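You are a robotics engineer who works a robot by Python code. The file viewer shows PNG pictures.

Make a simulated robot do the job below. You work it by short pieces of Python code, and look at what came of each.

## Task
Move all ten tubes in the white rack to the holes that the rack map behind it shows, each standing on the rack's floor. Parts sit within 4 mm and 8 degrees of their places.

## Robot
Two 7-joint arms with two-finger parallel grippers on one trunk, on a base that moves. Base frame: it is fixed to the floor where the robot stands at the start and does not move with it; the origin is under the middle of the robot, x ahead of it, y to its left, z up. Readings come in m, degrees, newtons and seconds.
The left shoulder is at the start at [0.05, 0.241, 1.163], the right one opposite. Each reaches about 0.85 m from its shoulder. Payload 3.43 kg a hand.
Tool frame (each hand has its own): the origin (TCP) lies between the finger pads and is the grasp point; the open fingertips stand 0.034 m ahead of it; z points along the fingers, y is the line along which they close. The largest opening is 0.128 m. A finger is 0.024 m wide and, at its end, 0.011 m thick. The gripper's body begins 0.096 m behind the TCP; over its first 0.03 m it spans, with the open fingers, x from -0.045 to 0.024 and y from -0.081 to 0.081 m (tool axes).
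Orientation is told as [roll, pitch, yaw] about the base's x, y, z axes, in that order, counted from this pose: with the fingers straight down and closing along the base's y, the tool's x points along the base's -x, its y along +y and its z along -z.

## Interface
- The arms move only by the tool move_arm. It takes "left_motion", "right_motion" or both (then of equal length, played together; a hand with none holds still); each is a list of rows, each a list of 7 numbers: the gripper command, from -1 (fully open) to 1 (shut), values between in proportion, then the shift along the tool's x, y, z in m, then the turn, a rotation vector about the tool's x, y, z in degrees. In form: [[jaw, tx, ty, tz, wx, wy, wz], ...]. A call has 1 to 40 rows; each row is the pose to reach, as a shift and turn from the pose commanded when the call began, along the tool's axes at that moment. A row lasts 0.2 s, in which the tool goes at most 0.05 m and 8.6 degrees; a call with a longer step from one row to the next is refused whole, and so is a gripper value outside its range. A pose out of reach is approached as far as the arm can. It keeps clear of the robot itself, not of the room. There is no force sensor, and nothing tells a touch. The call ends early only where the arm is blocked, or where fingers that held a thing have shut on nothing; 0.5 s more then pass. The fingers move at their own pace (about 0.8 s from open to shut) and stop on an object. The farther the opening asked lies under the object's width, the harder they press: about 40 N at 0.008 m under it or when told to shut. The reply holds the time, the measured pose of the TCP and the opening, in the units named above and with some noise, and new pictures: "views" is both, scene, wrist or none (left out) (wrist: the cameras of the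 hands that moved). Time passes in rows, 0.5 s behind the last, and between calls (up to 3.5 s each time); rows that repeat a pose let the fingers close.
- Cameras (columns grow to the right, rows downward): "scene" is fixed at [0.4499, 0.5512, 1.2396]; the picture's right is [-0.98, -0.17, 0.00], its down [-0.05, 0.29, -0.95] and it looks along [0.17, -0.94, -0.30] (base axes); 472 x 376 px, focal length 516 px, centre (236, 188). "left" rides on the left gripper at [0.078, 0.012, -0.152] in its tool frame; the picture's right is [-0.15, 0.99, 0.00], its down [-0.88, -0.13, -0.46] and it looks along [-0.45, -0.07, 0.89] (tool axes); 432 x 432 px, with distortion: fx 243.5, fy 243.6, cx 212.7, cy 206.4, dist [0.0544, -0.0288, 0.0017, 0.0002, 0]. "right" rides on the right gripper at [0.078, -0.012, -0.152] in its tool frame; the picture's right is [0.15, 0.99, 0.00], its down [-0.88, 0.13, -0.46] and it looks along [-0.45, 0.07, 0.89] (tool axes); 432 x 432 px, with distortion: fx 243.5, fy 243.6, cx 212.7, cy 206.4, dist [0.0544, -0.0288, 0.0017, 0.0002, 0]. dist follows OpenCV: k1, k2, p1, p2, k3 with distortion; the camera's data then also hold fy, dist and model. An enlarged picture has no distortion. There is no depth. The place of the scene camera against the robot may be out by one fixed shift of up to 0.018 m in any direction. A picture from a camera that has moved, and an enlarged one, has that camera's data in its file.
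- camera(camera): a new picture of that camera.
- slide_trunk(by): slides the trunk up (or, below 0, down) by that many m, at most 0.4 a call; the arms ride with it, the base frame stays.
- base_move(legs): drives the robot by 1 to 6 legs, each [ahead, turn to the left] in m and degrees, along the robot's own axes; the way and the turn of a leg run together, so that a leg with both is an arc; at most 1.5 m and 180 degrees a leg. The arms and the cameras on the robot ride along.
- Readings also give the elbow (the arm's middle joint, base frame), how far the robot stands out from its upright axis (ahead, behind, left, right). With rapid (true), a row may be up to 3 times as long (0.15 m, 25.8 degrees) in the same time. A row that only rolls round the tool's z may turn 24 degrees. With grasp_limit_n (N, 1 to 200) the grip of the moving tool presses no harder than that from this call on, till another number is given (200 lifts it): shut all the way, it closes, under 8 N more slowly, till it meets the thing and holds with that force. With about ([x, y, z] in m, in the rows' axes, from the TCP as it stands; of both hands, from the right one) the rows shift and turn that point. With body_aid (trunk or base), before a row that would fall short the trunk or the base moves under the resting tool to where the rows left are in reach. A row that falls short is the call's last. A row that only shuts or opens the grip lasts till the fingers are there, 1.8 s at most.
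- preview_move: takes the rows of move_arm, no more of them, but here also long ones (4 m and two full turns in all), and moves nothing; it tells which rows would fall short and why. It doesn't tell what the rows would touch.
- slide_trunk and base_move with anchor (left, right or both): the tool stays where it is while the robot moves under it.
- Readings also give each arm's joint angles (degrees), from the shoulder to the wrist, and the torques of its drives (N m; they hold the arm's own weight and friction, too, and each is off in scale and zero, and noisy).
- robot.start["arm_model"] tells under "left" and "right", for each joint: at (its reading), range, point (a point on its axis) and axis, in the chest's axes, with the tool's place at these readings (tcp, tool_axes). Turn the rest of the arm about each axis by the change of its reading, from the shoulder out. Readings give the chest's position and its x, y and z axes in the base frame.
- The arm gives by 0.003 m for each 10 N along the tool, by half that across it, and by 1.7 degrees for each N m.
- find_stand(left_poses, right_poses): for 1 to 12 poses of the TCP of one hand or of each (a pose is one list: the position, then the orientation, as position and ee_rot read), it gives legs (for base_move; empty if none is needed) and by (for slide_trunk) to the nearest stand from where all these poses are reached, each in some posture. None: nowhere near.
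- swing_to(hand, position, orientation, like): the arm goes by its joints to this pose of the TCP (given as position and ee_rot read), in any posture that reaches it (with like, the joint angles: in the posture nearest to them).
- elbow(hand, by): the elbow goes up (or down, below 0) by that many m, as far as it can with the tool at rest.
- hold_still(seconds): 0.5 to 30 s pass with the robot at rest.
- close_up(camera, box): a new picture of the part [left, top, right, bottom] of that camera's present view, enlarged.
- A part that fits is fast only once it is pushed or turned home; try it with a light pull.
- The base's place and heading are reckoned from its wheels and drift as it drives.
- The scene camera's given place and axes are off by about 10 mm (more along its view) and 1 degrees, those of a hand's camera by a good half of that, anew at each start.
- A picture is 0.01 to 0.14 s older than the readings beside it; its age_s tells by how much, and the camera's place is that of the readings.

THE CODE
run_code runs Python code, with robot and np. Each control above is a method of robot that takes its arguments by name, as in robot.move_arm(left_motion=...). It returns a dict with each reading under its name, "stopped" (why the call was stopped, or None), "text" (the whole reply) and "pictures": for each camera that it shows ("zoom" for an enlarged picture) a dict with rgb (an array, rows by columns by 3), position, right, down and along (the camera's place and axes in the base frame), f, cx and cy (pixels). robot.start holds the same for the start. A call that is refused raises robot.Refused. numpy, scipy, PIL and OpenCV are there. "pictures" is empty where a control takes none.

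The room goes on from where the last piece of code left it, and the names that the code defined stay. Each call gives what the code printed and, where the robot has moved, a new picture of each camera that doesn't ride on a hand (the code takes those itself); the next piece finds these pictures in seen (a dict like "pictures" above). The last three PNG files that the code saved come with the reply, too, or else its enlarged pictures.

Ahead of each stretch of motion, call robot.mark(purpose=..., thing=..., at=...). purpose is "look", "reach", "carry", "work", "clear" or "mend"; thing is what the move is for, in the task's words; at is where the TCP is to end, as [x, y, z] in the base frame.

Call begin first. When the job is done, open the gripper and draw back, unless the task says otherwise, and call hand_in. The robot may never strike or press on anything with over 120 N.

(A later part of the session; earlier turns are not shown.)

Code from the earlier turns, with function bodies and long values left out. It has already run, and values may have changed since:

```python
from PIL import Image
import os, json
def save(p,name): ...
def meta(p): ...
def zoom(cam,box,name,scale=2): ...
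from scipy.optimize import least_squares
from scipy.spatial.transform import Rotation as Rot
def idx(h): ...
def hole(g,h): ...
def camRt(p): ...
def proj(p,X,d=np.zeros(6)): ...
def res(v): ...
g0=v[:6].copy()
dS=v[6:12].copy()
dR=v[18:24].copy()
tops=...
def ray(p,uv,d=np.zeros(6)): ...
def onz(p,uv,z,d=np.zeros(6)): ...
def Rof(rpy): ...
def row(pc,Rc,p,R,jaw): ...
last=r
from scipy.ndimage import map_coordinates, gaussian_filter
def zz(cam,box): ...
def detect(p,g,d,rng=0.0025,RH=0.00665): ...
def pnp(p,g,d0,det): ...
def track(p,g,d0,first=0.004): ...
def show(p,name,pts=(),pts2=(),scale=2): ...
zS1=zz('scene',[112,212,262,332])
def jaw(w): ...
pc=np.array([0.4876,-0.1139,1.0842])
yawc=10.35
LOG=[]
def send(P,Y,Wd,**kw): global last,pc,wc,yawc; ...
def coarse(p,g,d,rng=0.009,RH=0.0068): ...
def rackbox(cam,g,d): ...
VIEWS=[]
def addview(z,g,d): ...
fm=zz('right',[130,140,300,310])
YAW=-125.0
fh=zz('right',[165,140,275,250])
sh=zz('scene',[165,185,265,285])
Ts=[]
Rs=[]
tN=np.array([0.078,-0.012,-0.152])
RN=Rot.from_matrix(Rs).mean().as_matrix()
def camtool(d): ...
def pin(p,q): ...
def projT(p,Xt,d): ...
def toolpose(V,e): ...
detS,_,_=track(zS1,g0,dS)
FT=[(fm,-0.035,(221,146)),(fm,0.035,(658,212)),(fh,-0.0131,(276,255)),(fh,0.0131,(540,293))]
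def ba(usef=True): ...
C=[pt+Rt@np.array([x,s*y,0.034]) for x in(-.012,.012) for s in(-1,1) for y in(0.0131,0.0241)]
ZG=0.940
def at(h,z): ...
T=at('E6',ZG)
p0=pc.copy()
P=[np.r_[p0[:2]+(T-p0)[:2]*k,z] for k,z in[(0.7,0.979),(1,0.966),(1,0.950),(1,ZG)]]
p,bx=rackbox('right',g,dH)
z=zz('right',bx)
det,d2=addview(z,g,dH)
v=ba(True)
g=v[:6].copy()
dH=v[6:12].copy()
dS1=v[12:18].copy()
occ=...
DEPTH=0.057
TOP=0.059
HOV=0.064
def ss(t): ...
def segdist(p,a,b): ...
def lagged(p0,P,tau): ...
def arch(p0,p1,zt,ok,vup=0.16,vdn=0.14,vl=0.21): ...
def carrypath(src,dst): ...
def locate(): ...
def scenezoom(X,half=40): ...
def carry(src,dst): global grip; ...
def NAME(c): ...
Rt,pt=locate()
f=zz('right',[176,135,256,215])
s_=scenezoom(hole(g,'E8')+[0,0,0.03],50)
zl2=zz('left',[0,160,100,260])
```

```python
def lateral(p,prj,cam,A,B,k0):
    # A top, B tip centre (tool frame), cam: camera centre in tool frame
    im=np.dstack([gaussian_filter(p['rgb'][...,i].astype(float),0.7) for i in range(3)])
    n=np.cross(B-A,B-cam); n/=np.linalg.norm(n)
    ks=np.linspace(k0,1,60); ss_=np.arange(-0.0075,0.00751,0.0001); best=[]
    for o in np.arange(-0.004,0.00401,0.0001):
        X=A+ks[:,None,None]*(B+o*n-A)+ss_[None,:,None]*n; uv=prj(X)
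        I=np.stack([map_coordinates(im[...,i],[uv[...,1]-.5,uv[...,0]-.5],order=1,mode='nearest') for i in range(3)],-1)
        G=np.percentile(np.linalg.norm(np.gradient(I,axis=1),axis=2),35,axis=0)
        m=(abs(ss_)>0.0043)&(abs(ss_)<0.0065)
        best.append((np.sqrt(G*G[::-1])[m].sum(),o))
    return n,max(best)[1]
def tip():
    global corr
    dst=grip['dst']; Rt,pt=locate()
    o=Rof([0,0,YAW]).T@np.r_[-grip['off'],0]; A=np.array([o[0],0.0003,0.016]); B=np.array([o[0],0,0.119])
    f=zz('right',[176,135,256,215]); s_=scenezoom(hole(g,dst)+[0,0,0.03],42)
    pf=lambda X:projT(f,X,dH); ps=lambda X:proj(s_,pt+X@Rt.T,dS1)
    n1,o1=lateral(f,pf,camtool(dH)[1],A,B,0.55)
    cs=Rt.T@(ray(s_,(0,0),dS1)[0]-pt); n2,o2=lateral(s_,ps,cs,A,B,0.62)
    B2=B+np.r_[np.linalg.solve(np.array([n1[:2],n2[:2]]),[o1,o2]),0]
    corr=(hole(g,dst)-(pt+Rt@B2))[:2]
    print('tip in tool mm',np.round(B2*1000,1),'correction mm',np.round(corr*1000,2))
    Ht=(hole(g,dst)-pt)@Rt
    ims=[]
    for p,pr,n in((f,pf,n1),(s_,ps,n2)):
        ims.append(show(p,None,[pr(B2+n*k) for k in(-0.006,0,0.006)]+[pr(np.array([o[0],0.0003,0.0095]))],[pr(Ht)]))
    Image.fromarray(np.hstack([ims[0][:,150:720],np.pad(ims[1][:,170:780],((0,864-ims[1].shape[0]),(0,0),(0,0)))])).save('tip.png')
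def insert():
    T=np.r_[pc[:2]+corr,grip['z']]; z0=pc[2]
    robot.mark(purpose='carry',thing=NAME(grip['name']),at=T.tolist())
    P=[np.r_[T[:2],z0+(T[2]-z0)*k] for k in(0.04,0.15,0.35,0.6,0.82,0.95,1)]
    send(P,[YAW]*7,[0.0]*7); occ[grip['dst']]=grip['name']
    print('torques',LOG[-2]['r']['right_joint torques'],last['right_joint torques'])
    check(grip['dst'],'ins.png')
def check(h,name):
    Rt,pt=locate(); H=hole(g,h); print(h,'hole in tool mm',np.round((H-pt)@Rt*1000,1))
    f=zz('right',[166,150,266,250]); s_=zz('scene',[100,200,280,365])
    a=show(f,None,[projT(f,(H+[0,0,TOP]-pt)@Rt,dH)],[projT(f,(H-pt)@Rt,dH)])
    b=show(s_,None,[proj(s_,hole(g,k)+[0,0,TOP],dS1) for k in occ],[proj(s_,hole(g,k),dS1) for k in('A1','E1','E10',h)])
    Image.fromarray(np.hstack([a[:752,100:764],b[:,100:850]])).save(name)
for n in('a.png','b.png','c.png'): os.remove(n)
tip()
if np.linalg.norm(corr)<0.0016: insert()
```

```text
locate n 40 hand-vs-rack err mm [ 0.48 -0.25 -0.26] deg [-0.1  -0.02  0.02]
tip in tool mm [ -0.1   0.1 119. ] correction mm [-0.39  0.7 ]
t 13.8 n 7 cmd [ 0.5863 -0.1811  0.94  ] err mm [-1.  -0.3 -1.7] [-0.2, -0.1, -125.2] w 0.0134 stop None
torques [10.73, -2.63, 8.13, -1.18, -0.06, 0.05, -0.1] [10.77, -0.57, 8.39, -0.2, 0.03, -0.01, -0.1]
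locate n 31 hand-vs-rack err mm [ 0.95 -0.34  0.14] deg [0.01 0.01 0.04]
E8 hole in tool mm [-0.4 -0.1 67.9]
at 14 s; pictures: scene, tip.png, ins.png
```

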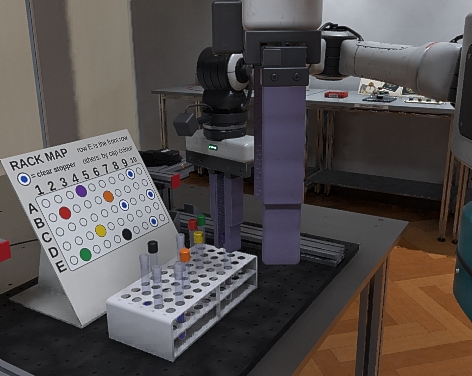

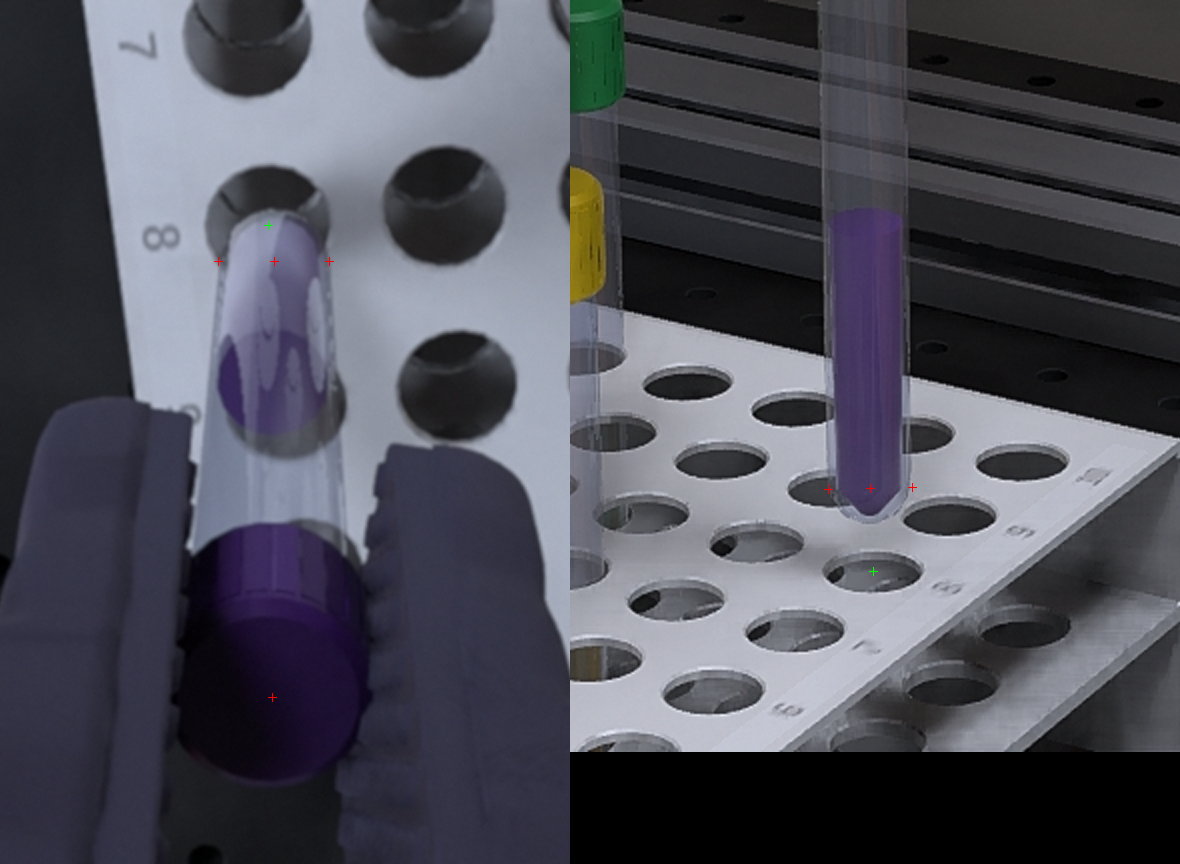

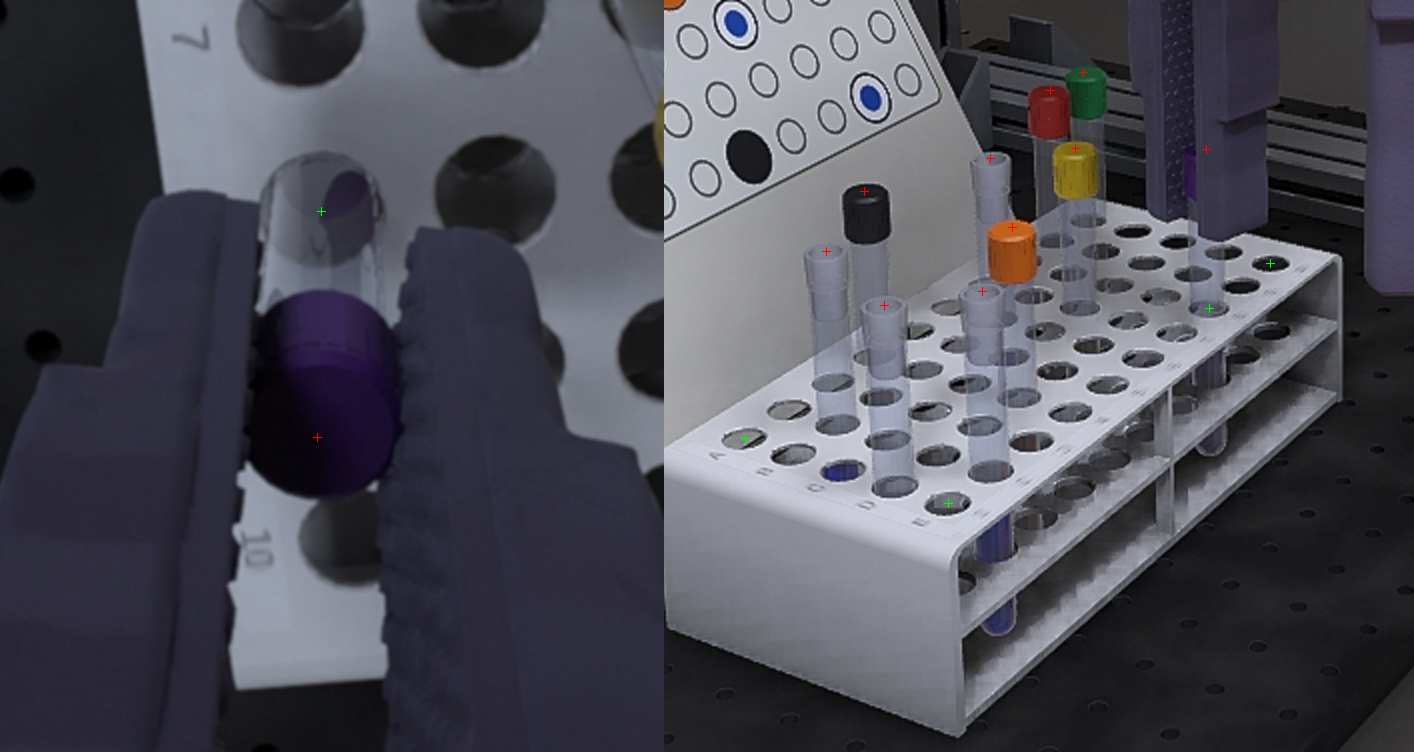

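```python
WO=0.026
def fclear(xy,h,w=WO):
    q=np.abs((hole(g,h)[:2]-xy)@Rof([0,0,YAW])[:2,:2])
    dx=np.maximum(q[...,0]-0.0125,0); dy=np.maximum(np.maximum(w/2-q[...,1],q[...,1]-w/2-0.012),0)
    return np.hypot(dx,dy)-0.0075
def reach(h,xoff=0.0):
    p0=pc.copy(); p1=at(h,ZG)+Rof([0,0,YAW])@[xoff,0,0]
    print('clearance mm here',sorted((round(1000*float(fclear(p0[:2],k)),1),k) for k in occ)[:3],'there',sorted((round(1000*float(fclear(p1[:2],k)),1),k) for k in occ)[:3])
    def ok(C):
        low=C[:,2]-0.034<g[2]+TOP+0.008
        return all(not np.any(low&(fclear(C[:,:2],k)<0.0035)) for k in occ)
    P=arch(p0,p1,0.990,ok,vup=0.15,vdn=0.11)
    robot.mark(purpose='clear',thing=NAME(grip['name']),at=p0.tolist())
    send([p0],[YAW],[WO])
    assert last['right_gripper_width']>0.023
    robot.mark(purpose='reach',thing=NAME(occ[h]),at=p1.tolist())
    send(P,[YAW]*len(P),[WO]*len(P))
    check(h,'reach.png')
import io,contextlib
def refit():
    global g,dH,dS1
    with contextlib.redirect_stdout(io.StringIO()): v=ba(True)
    g=v[:6].copy(); dH=v[6:12].copy(); dS1=v[12:18].copy(); print('g',g[:3],round(np.degrees(g[3]),2),g[4:]*1000)
refit()
reach('A4')
```

```text
g [ 0.6419 -0.146   0.8722] -20.46 [19.6631 21.0254]
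clearance mm here [(5.0, 'E8'), (12.0, 'C7'), (40.8, 'B6')] there [(5.5, 'A4'), (16.2, 'B2'), (24.7, 'D4')]
t 14.8 n 1 cmd [ 0.5863 -0.1811  0.94  ] err mm [-1.  -0.4 -1.7] [-0.2, -0.1, -125.2] w 0.0255 stop None
t 17.1 n 10 cmd [ 0.6898 -0.1302  0.94  ] err mm [ 0.4 -0.  -0.3] [-0.3, -0.1, -125.2] w 0.0255 stop None
locate n 27 hand-vs-rack err mm [ 0.49  0.06 -0.16] deg [0.28 0.02 0.  ]
A4 hole in tool mm [-0.6 -0.2 67.6]
at 17 s; pictures: scene, reach.png
```

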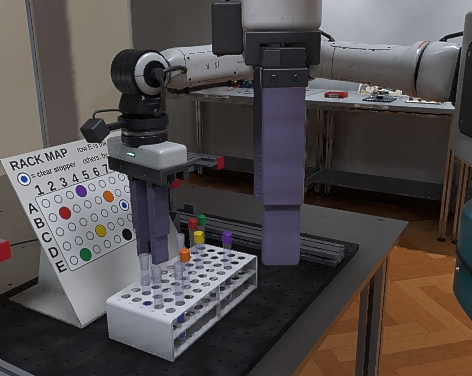

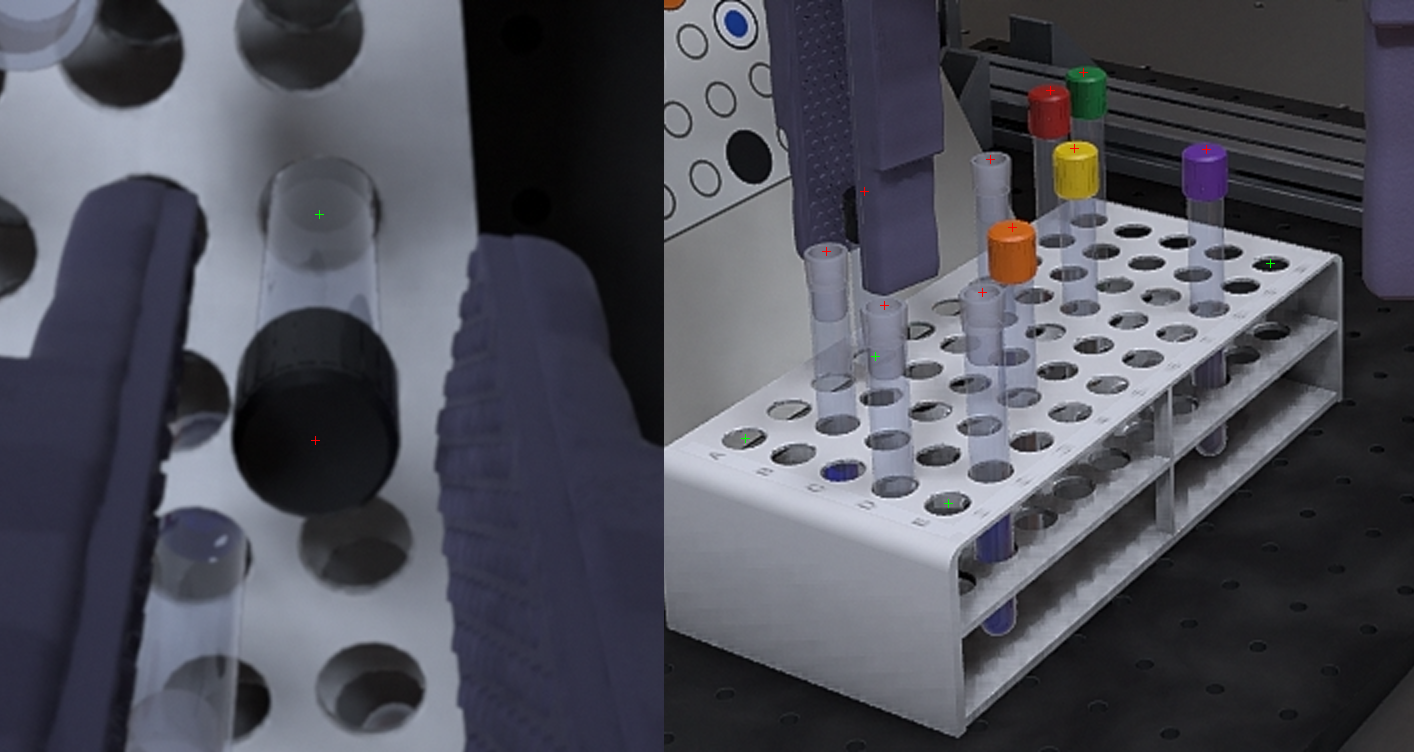

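```python
carry('A4','E6'); tip()
```

```text
low 0.0278
t 20.7 n 9 cmd [ 0.6014 -0.1421  1.004 ] err mm [-0.8 -0.5  0.4] [0.0, -0.1, -125.1] w 0.0137 stop None
locate n 38 hand-vs-rack err mm [-0.26 -0.84  0.57] deg [-0.01 -0.04 -0.  ]
tip in tool mm [  0.4  -0.2 119. ] correction mm [0.07 0.43]
at 21 s; pictures: scene, tip.png
```

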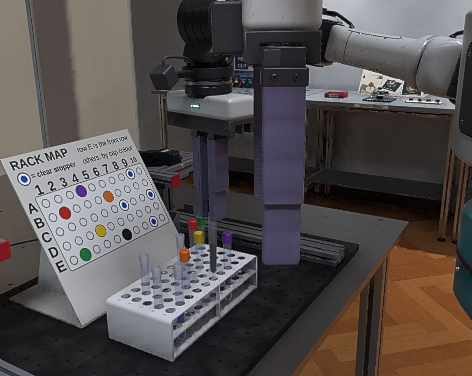

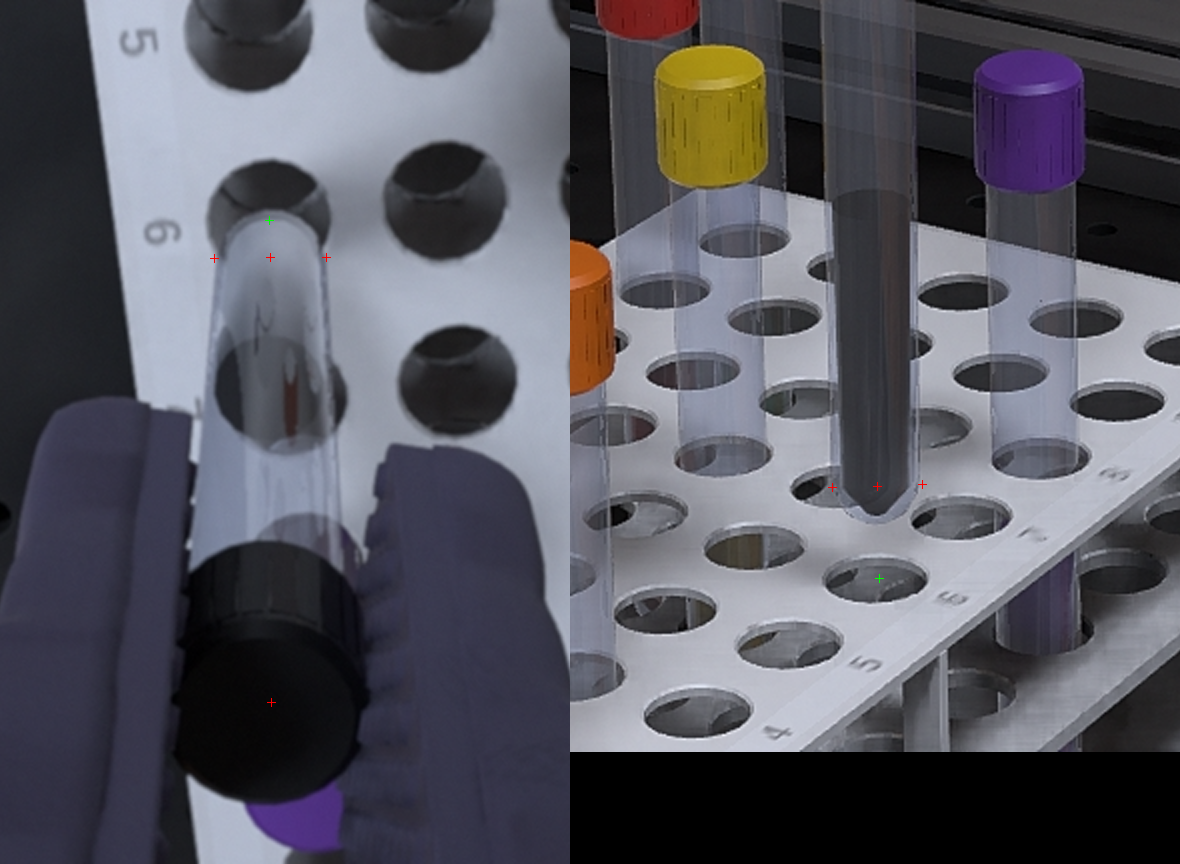

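```python
insert()
```

```text
t 22.4 n 7 cmd [ 0.6015 -0.1417  0.94  ] err mm [-2.4  0.3  0.7] [0.1, 0.0, -125.1] w 0.0137 stop None
torques [12.3, -1.97, 8.09, -0.97, 0.04, 0.13, -0.14] [12.13, -1.31, 7.9, -0.67, -0.05, -0.06, -0.02]
locate n 32 hand-vs-rack err mm [-0.12 -0.76  0.46] deg [ 0.14 -0.06  0.13]
E6 hole in tool mm [ 0.1 -0.1 68.3]
at 22 s; pictures: scene, ins.png
```

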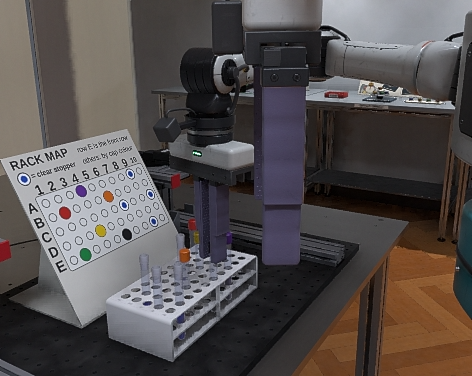

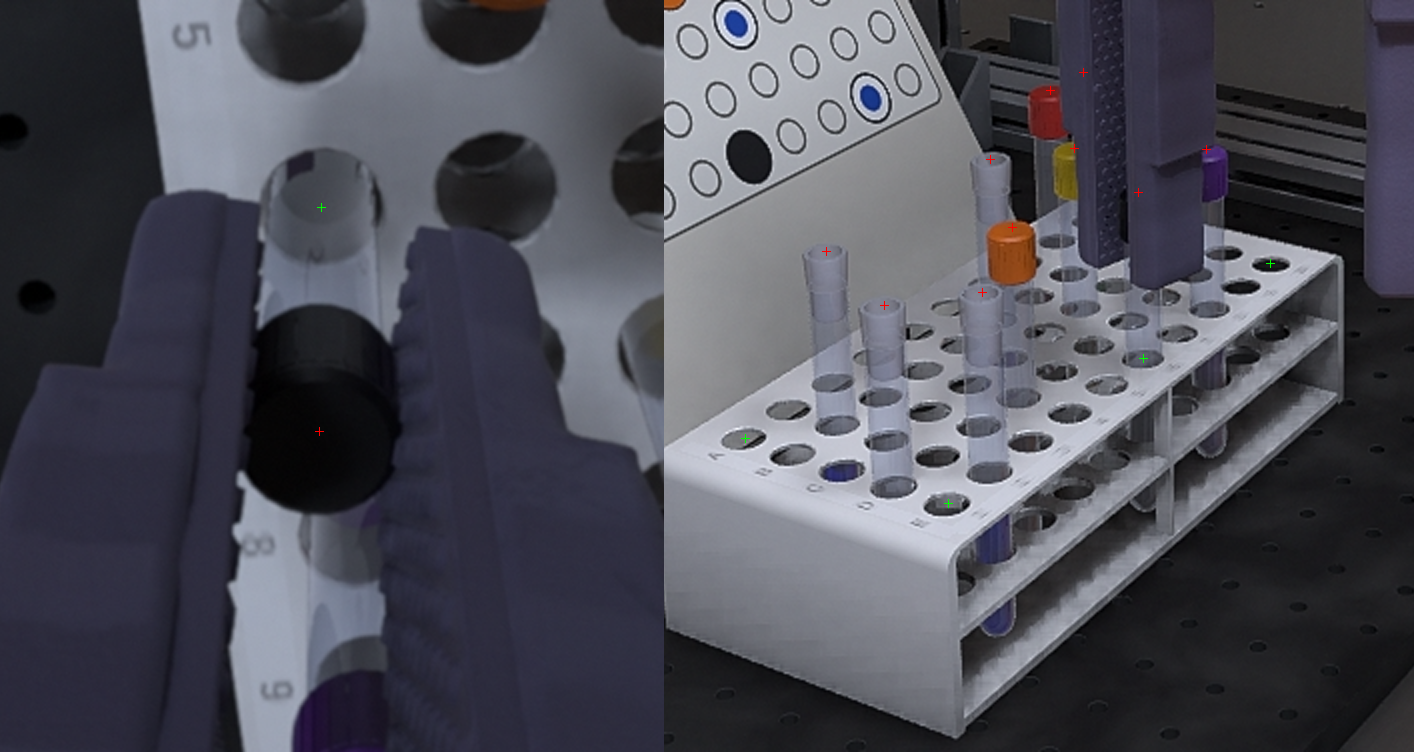

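```python
gstart=g.copy()
def rackupdate():
    global g
    z=zz('scene',[112,212,262,332]); gg=g.copy()
    for rng in(0.0025,0.0015):
        det=detect(z,gg,dS1,rng); uv=np.array([q[1] for q in det])
        def mk(w): return np.r_[w[0],w[1],g[2],w[2],g[4:]]
        s=least_squares(lambda w:(proj(z,np.array([hole(mk(w),q[0]) for q in det]),dS1)-uv).ravel()/0.25,gg[[0,1,3]],loss='soft_l1',x_scale=0.001); gg=mk(s.x)
    assert len(det)>=15
    g=gg; print('rack shift since start mm',np.round((g-gstart)[:2]*1000,2),'deg',round(np.degrees(g[3]-gstart[3]),2),'n',len(det))
rackupdate()
reach('E8')
```

```text
rack shift since start mm [0.   0.79] deg -0.24 n 33
clearance mm here [(5.2, 'E6'), (10.5, 'C7'), (20.5, 'E8')] there [(5.5, 'E8'), (11.8, 'C7'), (20.9, 'E6')]
t 23.2 n 1 cmd [ 0.6015 -0.1417  0.94  ] err mm [-2.4  0.5  0.6] [0.1, 0.0, -125.1] w 0.0256 stop None
t 25.1 n 7 cmd [ 0.5866 -0.1805  0.94  ] err mm [-0.3 -0.1 -0.2] [0.1, -0.1, -125.1] w 0.0256 stop None
locate n 29 hand-vs-rack err mm [ 0.38 -0.05  0.67] deg [ 0.01 -0.05 -0.09]
E8 hole in tool mm [-0.2 -0.4 68.5]
at 25 s; pictures: scene, reach.png
```

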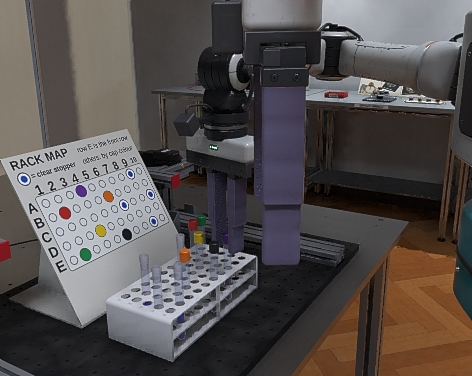

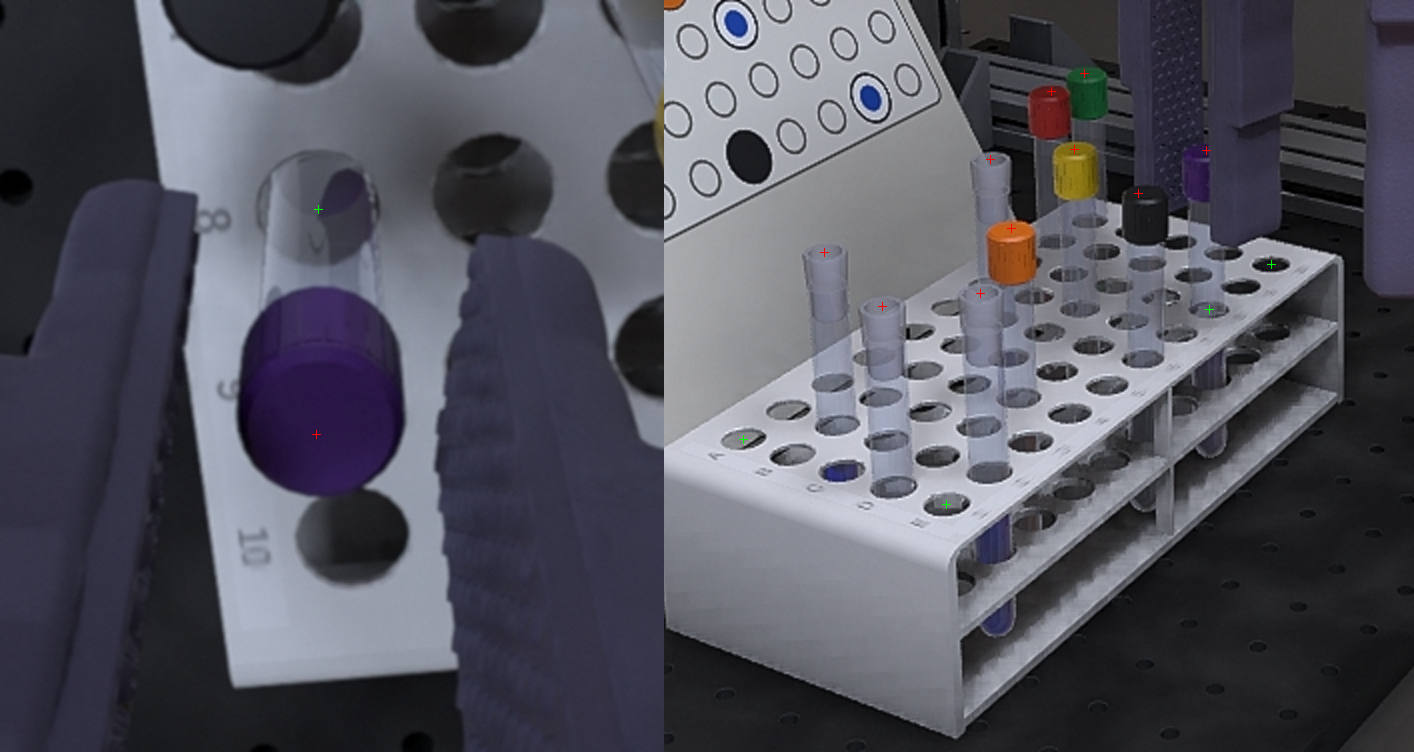

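```python
def carrypath(src,dst):
    p0=pc.copy(); off=p0[:2]-hole(g,src)[:2]; p1=np.r_[hole(g,dst)[:2]+off,p0[2]+HOV]
    O=[hole(g,h)[:2] for h in occ if h!=src]; A=hole(g,src)[:2]; B=hole(g,dst)[:2]
    lim=[min(0.0205,np.linalg.norm(o-A)-0.002,np.linalg.norm(o-B)-0.002) for o in O]
    high=any(segdist(o,A,B)<l for o,l in zip(O,lim))
    def ok(C):
        xy=C[:,:2]-off; b=C[:,2]-p0[2]-DEPTH
        if np.any((b<0.006)&(np.linalg.norm(xy-A,axis=1)>0.0002)): return False
        for o,l in zip(O,lim):
            if np.any((np.linalg.norm(xy-o,axis=1)<l)&(b<TOP+0.008)): return False
        return True
    print('high' if high else 'low', round(min(segdist(o,A,B) for o in O),4))
    return arch(p0,p1,p0[2]+(0.133 if high else 0.078),ok,vup=0.14 if high else 0.11,vdn=0.16)
carry('E8','A4'); rackupdate(); tip()
```

```text
high 0.0144
t 29.6 n 14 cmd [ 0.6899 -0.1296  1.004 ] err mm [-1.7 -0.9 -0.5] [0.0, 0.4, -125.1] w 0.014 stop None
rack shift since start mm [-0.01  0.82] deg -0.25 n 43
locate n 28 hand-vs-rack err mm [ 0.2  -0.11 -0.54] deg [ 0.21 -0.06 -0.09]
tip in tool mm [  0.6  -0.3 119. ] correction mm [-0.42 -0.93]
at 30 s; pictures: scene, tip.png
```

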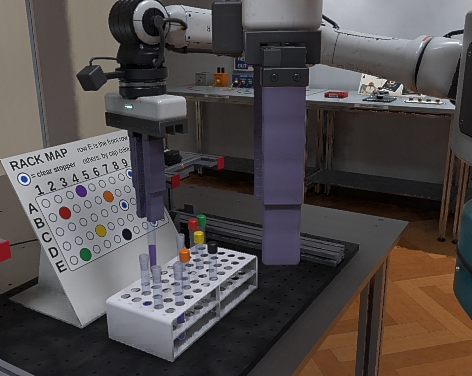

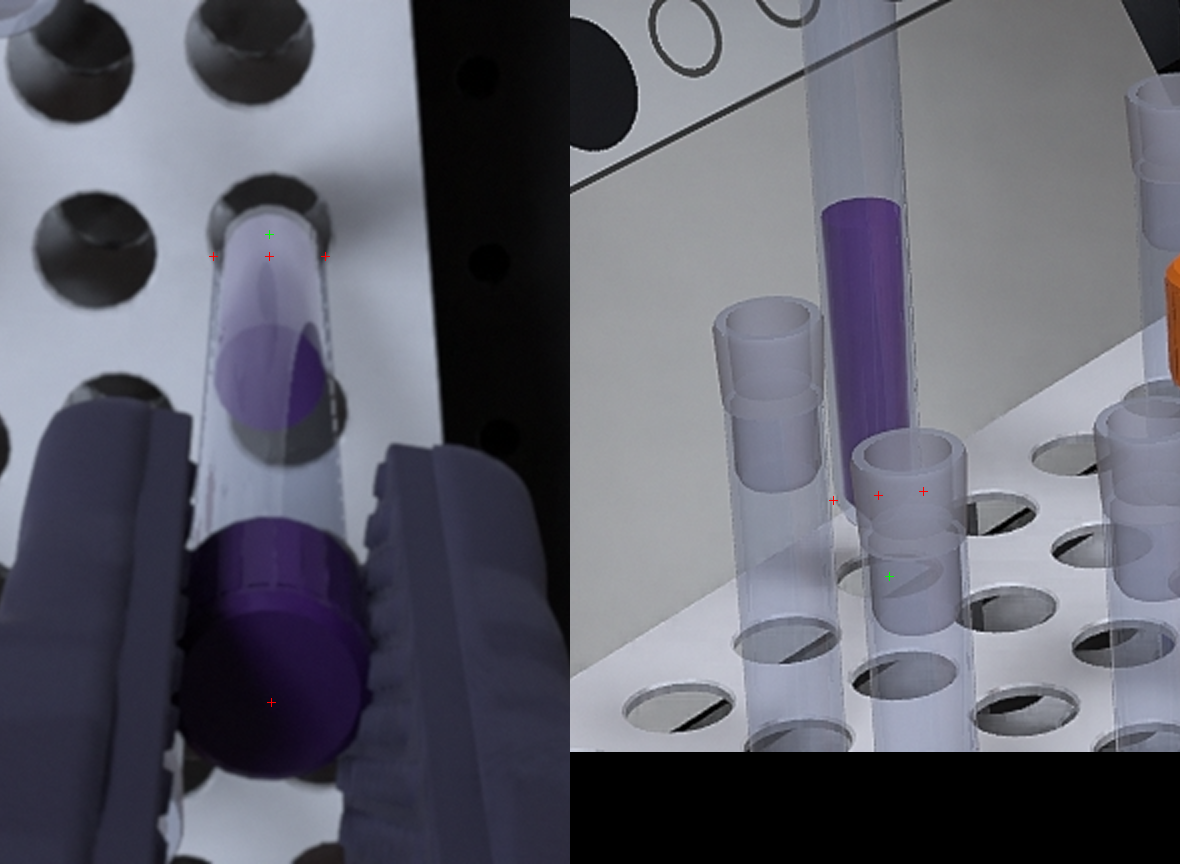

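```python
insert(); rackupdate()
```

```text
t 31.5 n 7 cmd [ 0.6895 -0.1305  0.94  ] err mm [-0.6  0.2 -0.5] [0.1, 0.1, -125.1] w 0.014 stop None
torques [14.66, -1.52, 8.25, -1.03, 0.0, -0.04, -0.1] [14.84, -0.99, 8.62, -0.88, -0.01, -0.02, -0.1]
locate n 23 hand-vs-rack err mm [0.23 0.19 0.26] deg [ 0.09 -0.07 -0.1 ]
A4 hole in tool mm [ 0.6 -0.3 68.1]
rack shift since start mm [-0.02  0.81] deg -0.25 n 42
at 31 s; pictures: scene, ins.png
```

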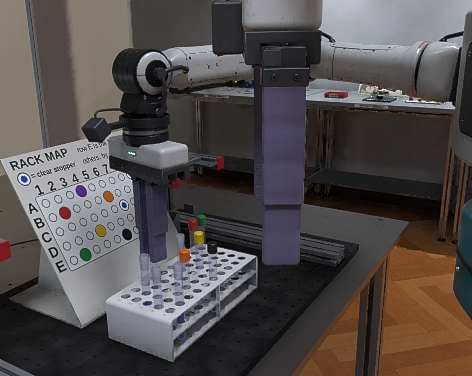

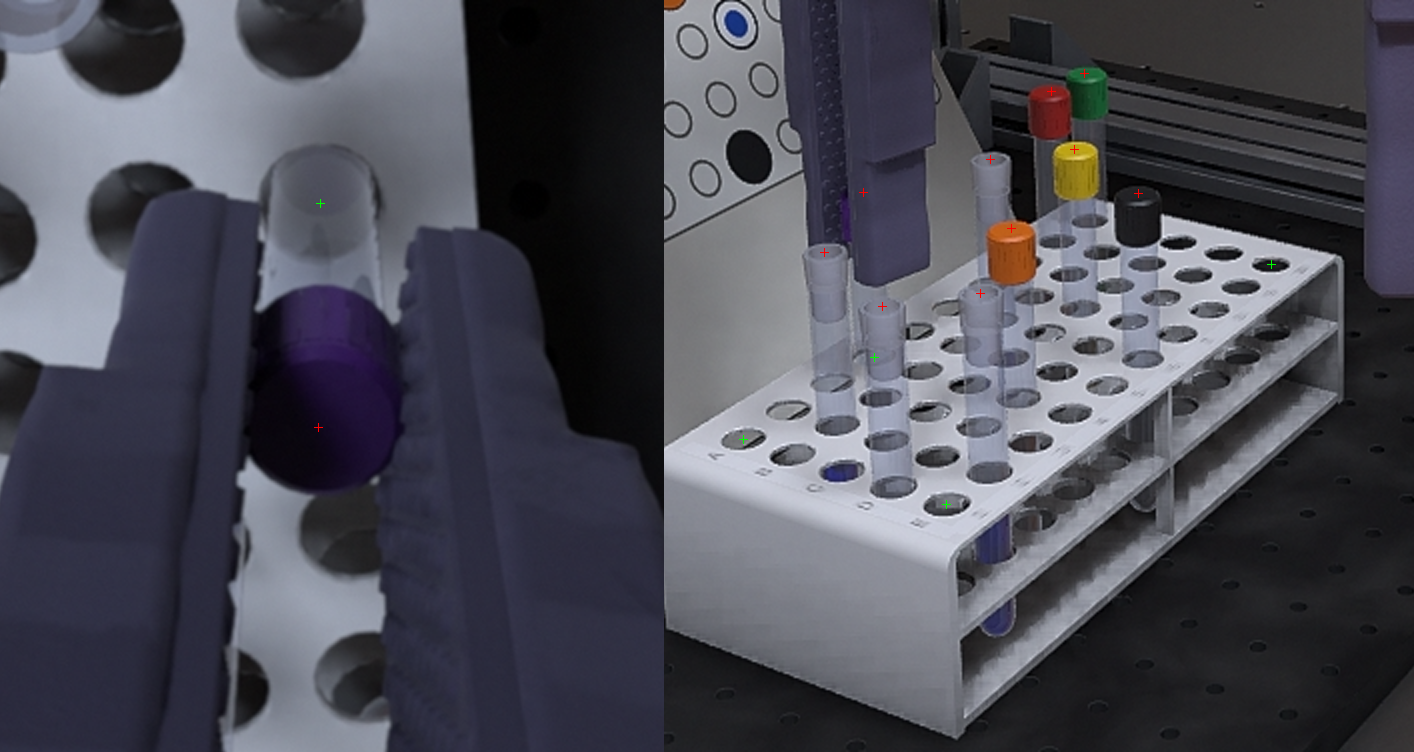

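```python
reach('B6')
```

```text
clearance mm here [(5.3, 'A4'), (17.3, 'B2'), (24.9, 'B6')] there [(5.2, 'C7'), (5.5, 'B6'), (22.4, 'D4')]
t 32.0 n 1 cmd [ 0.6895 -0.1305  0.94  ] err mm [-0.4  0.2 -0.5] [0.1, 0.1, -125.1] w 0.0255 stop None
t 33.7 n 7 cmd [ 0.6566 -0.162   0.94  ] err mm [-0.9 -0.2  0.4] [0.0, 0.1, -125.1] w 0.0255 stop None
locate n 29 hand-vs-rack err mm [ 0.92 -0.14  0.83] deg [ 0.08 -0.04 -0.1 ]
B6 hole in tool mm [-0.5 -0.8 68.6]
at 34 s; pictures: scene, reach.png
```

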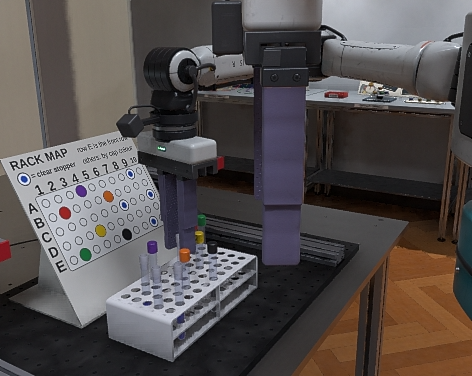

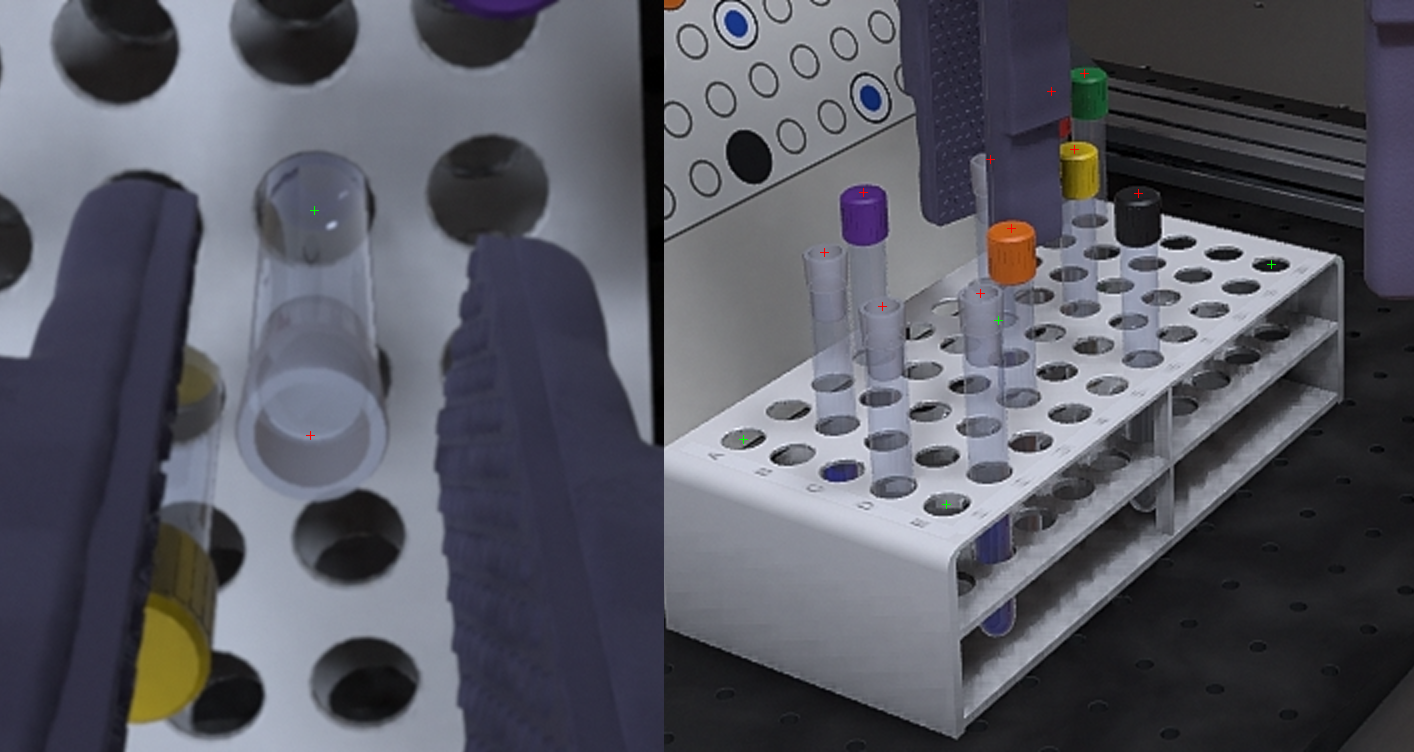

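```python
def carry(src,dst):
    global grip,pc
    Rt,pt=toolpose(VIEWS[-1],VIEWS[-1]['e']); q=(hole(g,src)-pt)@Rt; ey=q[1]-0.0002
    assert abs(ey)<0.003
    p0=pc.copy(); pre=[]
    if abs(ey)>0.0006: pc=pc+Rof([0,0,YAW])@[0,ey,0]; pre=[pc.copy()]
    grip=dict(src=src,dst=dst,z=pc[2],off=pc[:2]-hole(g,src)[:2],name=occ[src])
    try: P=[pc.copy()]+carrypath(src,dst)
    finally: pc=p0
    robot.mark(purpose='carry',thing=NAME(occ[src]),at=[float(P[-1][0]),float(P[-1][1]),float(pc[2])])
    send(pre+P,[YAW]*len(pre+P),[0.021]*len(pre)+[0.0]*len(P),grasp_limit_n=15)
    occ.pop(src)
carry('B6','E9'); rackupdate(); tip()
```

```text
high 0.0
t 38.4 n 15 cmd [ 0.5783 -0.1995  1.004 ] err mm [-0.2 -0.4  0.8] [0.1, 0.1, -125.0] w 0.0119 stop None
rack shift since start mm [-0.    0.81] deg -0.24 n 39
locate n 34 hand-vs-rack err mm [0.02 0.28 0.31] deg [ 0.03 -0.06 -0.04]
tip in tool mm [ -0.8   0.2 119. ] correction mm [ 0.98 -0.18]
at 38 s; pictures: scene, tip.png
```

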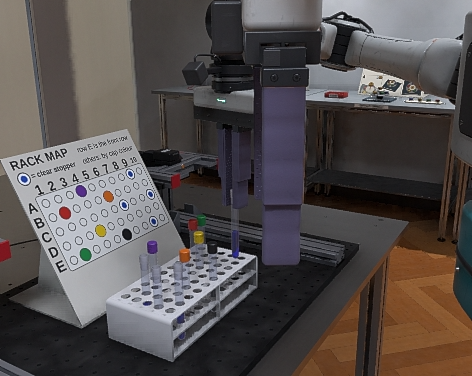

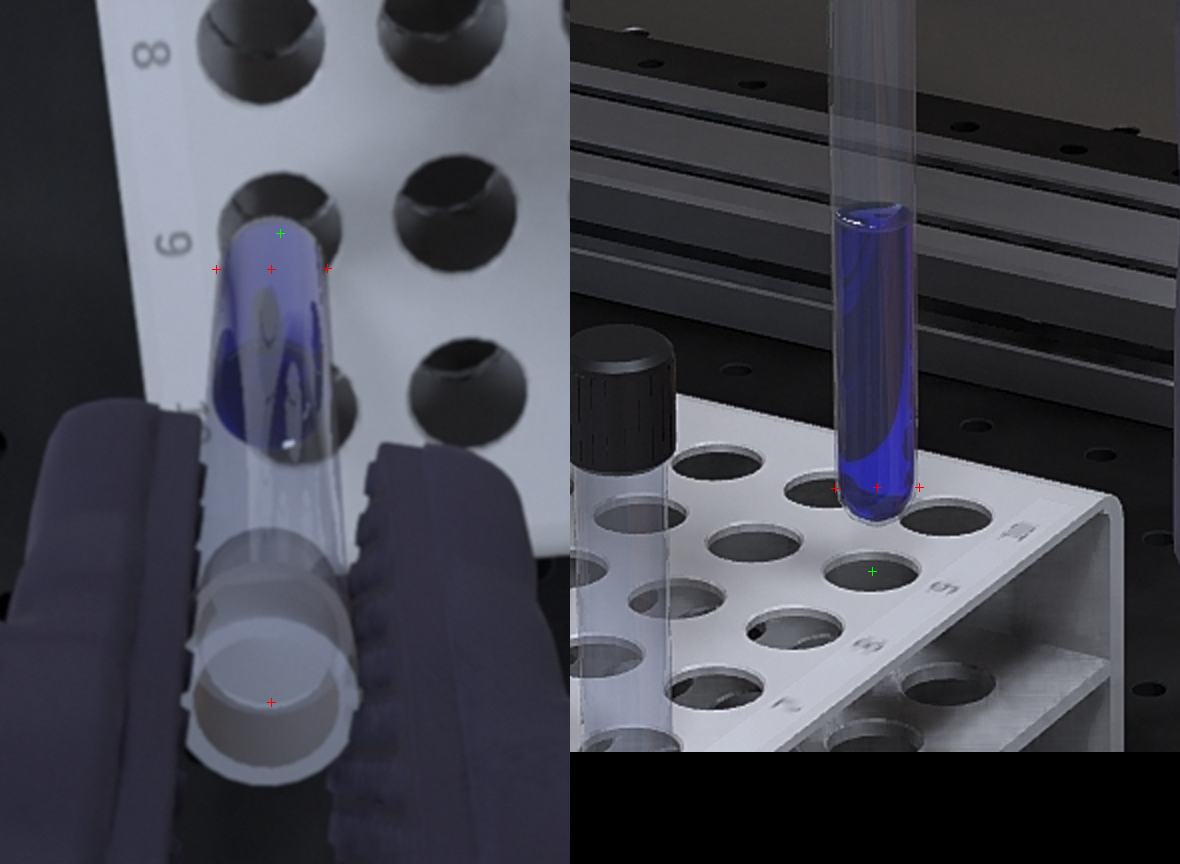

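```python
insert(); rackupdate()
```

```text
t 40.0 n 7 cmd [ 0.5793 -0.1997  0.94  ] err mm [-1.5 -1.   1.1] [0.1, 0.1, -125.0] w 0.0119 stop None
torques [10.19, -1.75, 7.63, -1.01, -0.04, -0.05, -0.08] [9.37, -0.33, 7.21, 0.2, -0.04, -0.27, -0.03]
locate n 28 hand-vs-rack err mm [0.21 0.31 1.1 ] deg [-0.01 -0.02 -0.05]
E9 hole in tool mm [-0.8  0.1 68.9]
rack shift since start mm [0.01 0.83] deg -0.23 n 42
at 40 s; pictures: scene, ins.png
```

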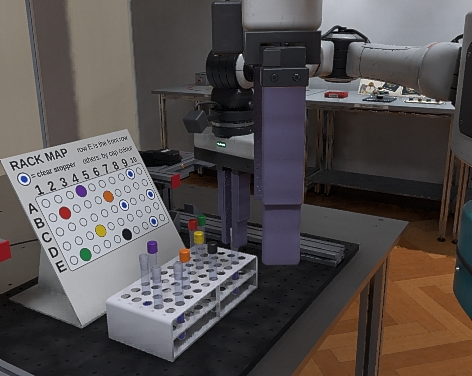

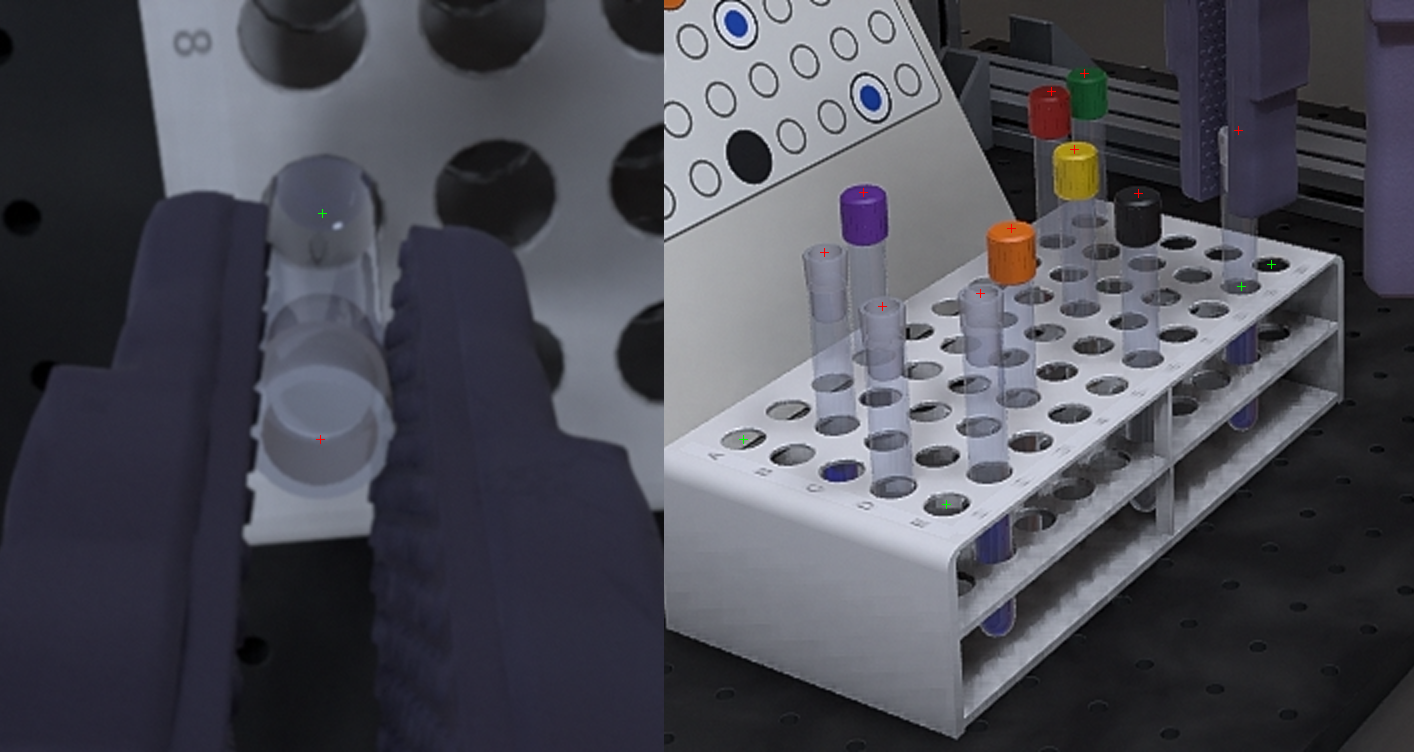

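```python
BIAS=np.array([0.0005,-0.0002])
def at(h,z): return np.r_[hole(g,h)[:2]-BIAS,z]
reach('D4'); carry('D4','B6'); rackupdate(); tip()
```

```text
clearance mm here [(5.3, 'E9'), (30.2, 'C7'), (40.7, 'E6')] there [(5.0, 'D4'), (16.3, 'E2'), (25.3, 'A4')]
t 40.8 n 1 cmd [ 0.5793 -0.1997  0.94  ] err mm [-1.7 -0.9  1. ] [0.1, 0.1, -125.0] w 0.0262 stop None
t 42.6 n 7 cmd [ 0.6342 -0.1085  0.94  ] err mm [-1.4 -0.9 -0.7] [0.1, 0.0, -125.0] w 0.0262 stop None
locate n 29 hand-vs-rack err mm [ 0.75 -0.43 -0.44] deg [ 0.08 -0.03 -0.09]
D4 hole in tool mm [-0.  -0.3 67.4]
low 0.0288
t 46.3 n 11 cmd [ 0.6561 -0.1618  1.004 ] err mm [-0.3  0.2 -1.5] [-0.1, -0.2, -124.9] w 0.0136 stop None
rack shift since start mm [0.12 1.25] deg -0.32 n 44
locate n 32 hand-vs-rack err mm [ 0.25  0.09 -0.36] deg [0.02 0.01 0.03]
tip in tool mm [  0.7  -0.4 119. ] correction mm [ 0.28 -0.71]
at 46 s; pictures: scene, reach.png, tip.png
```

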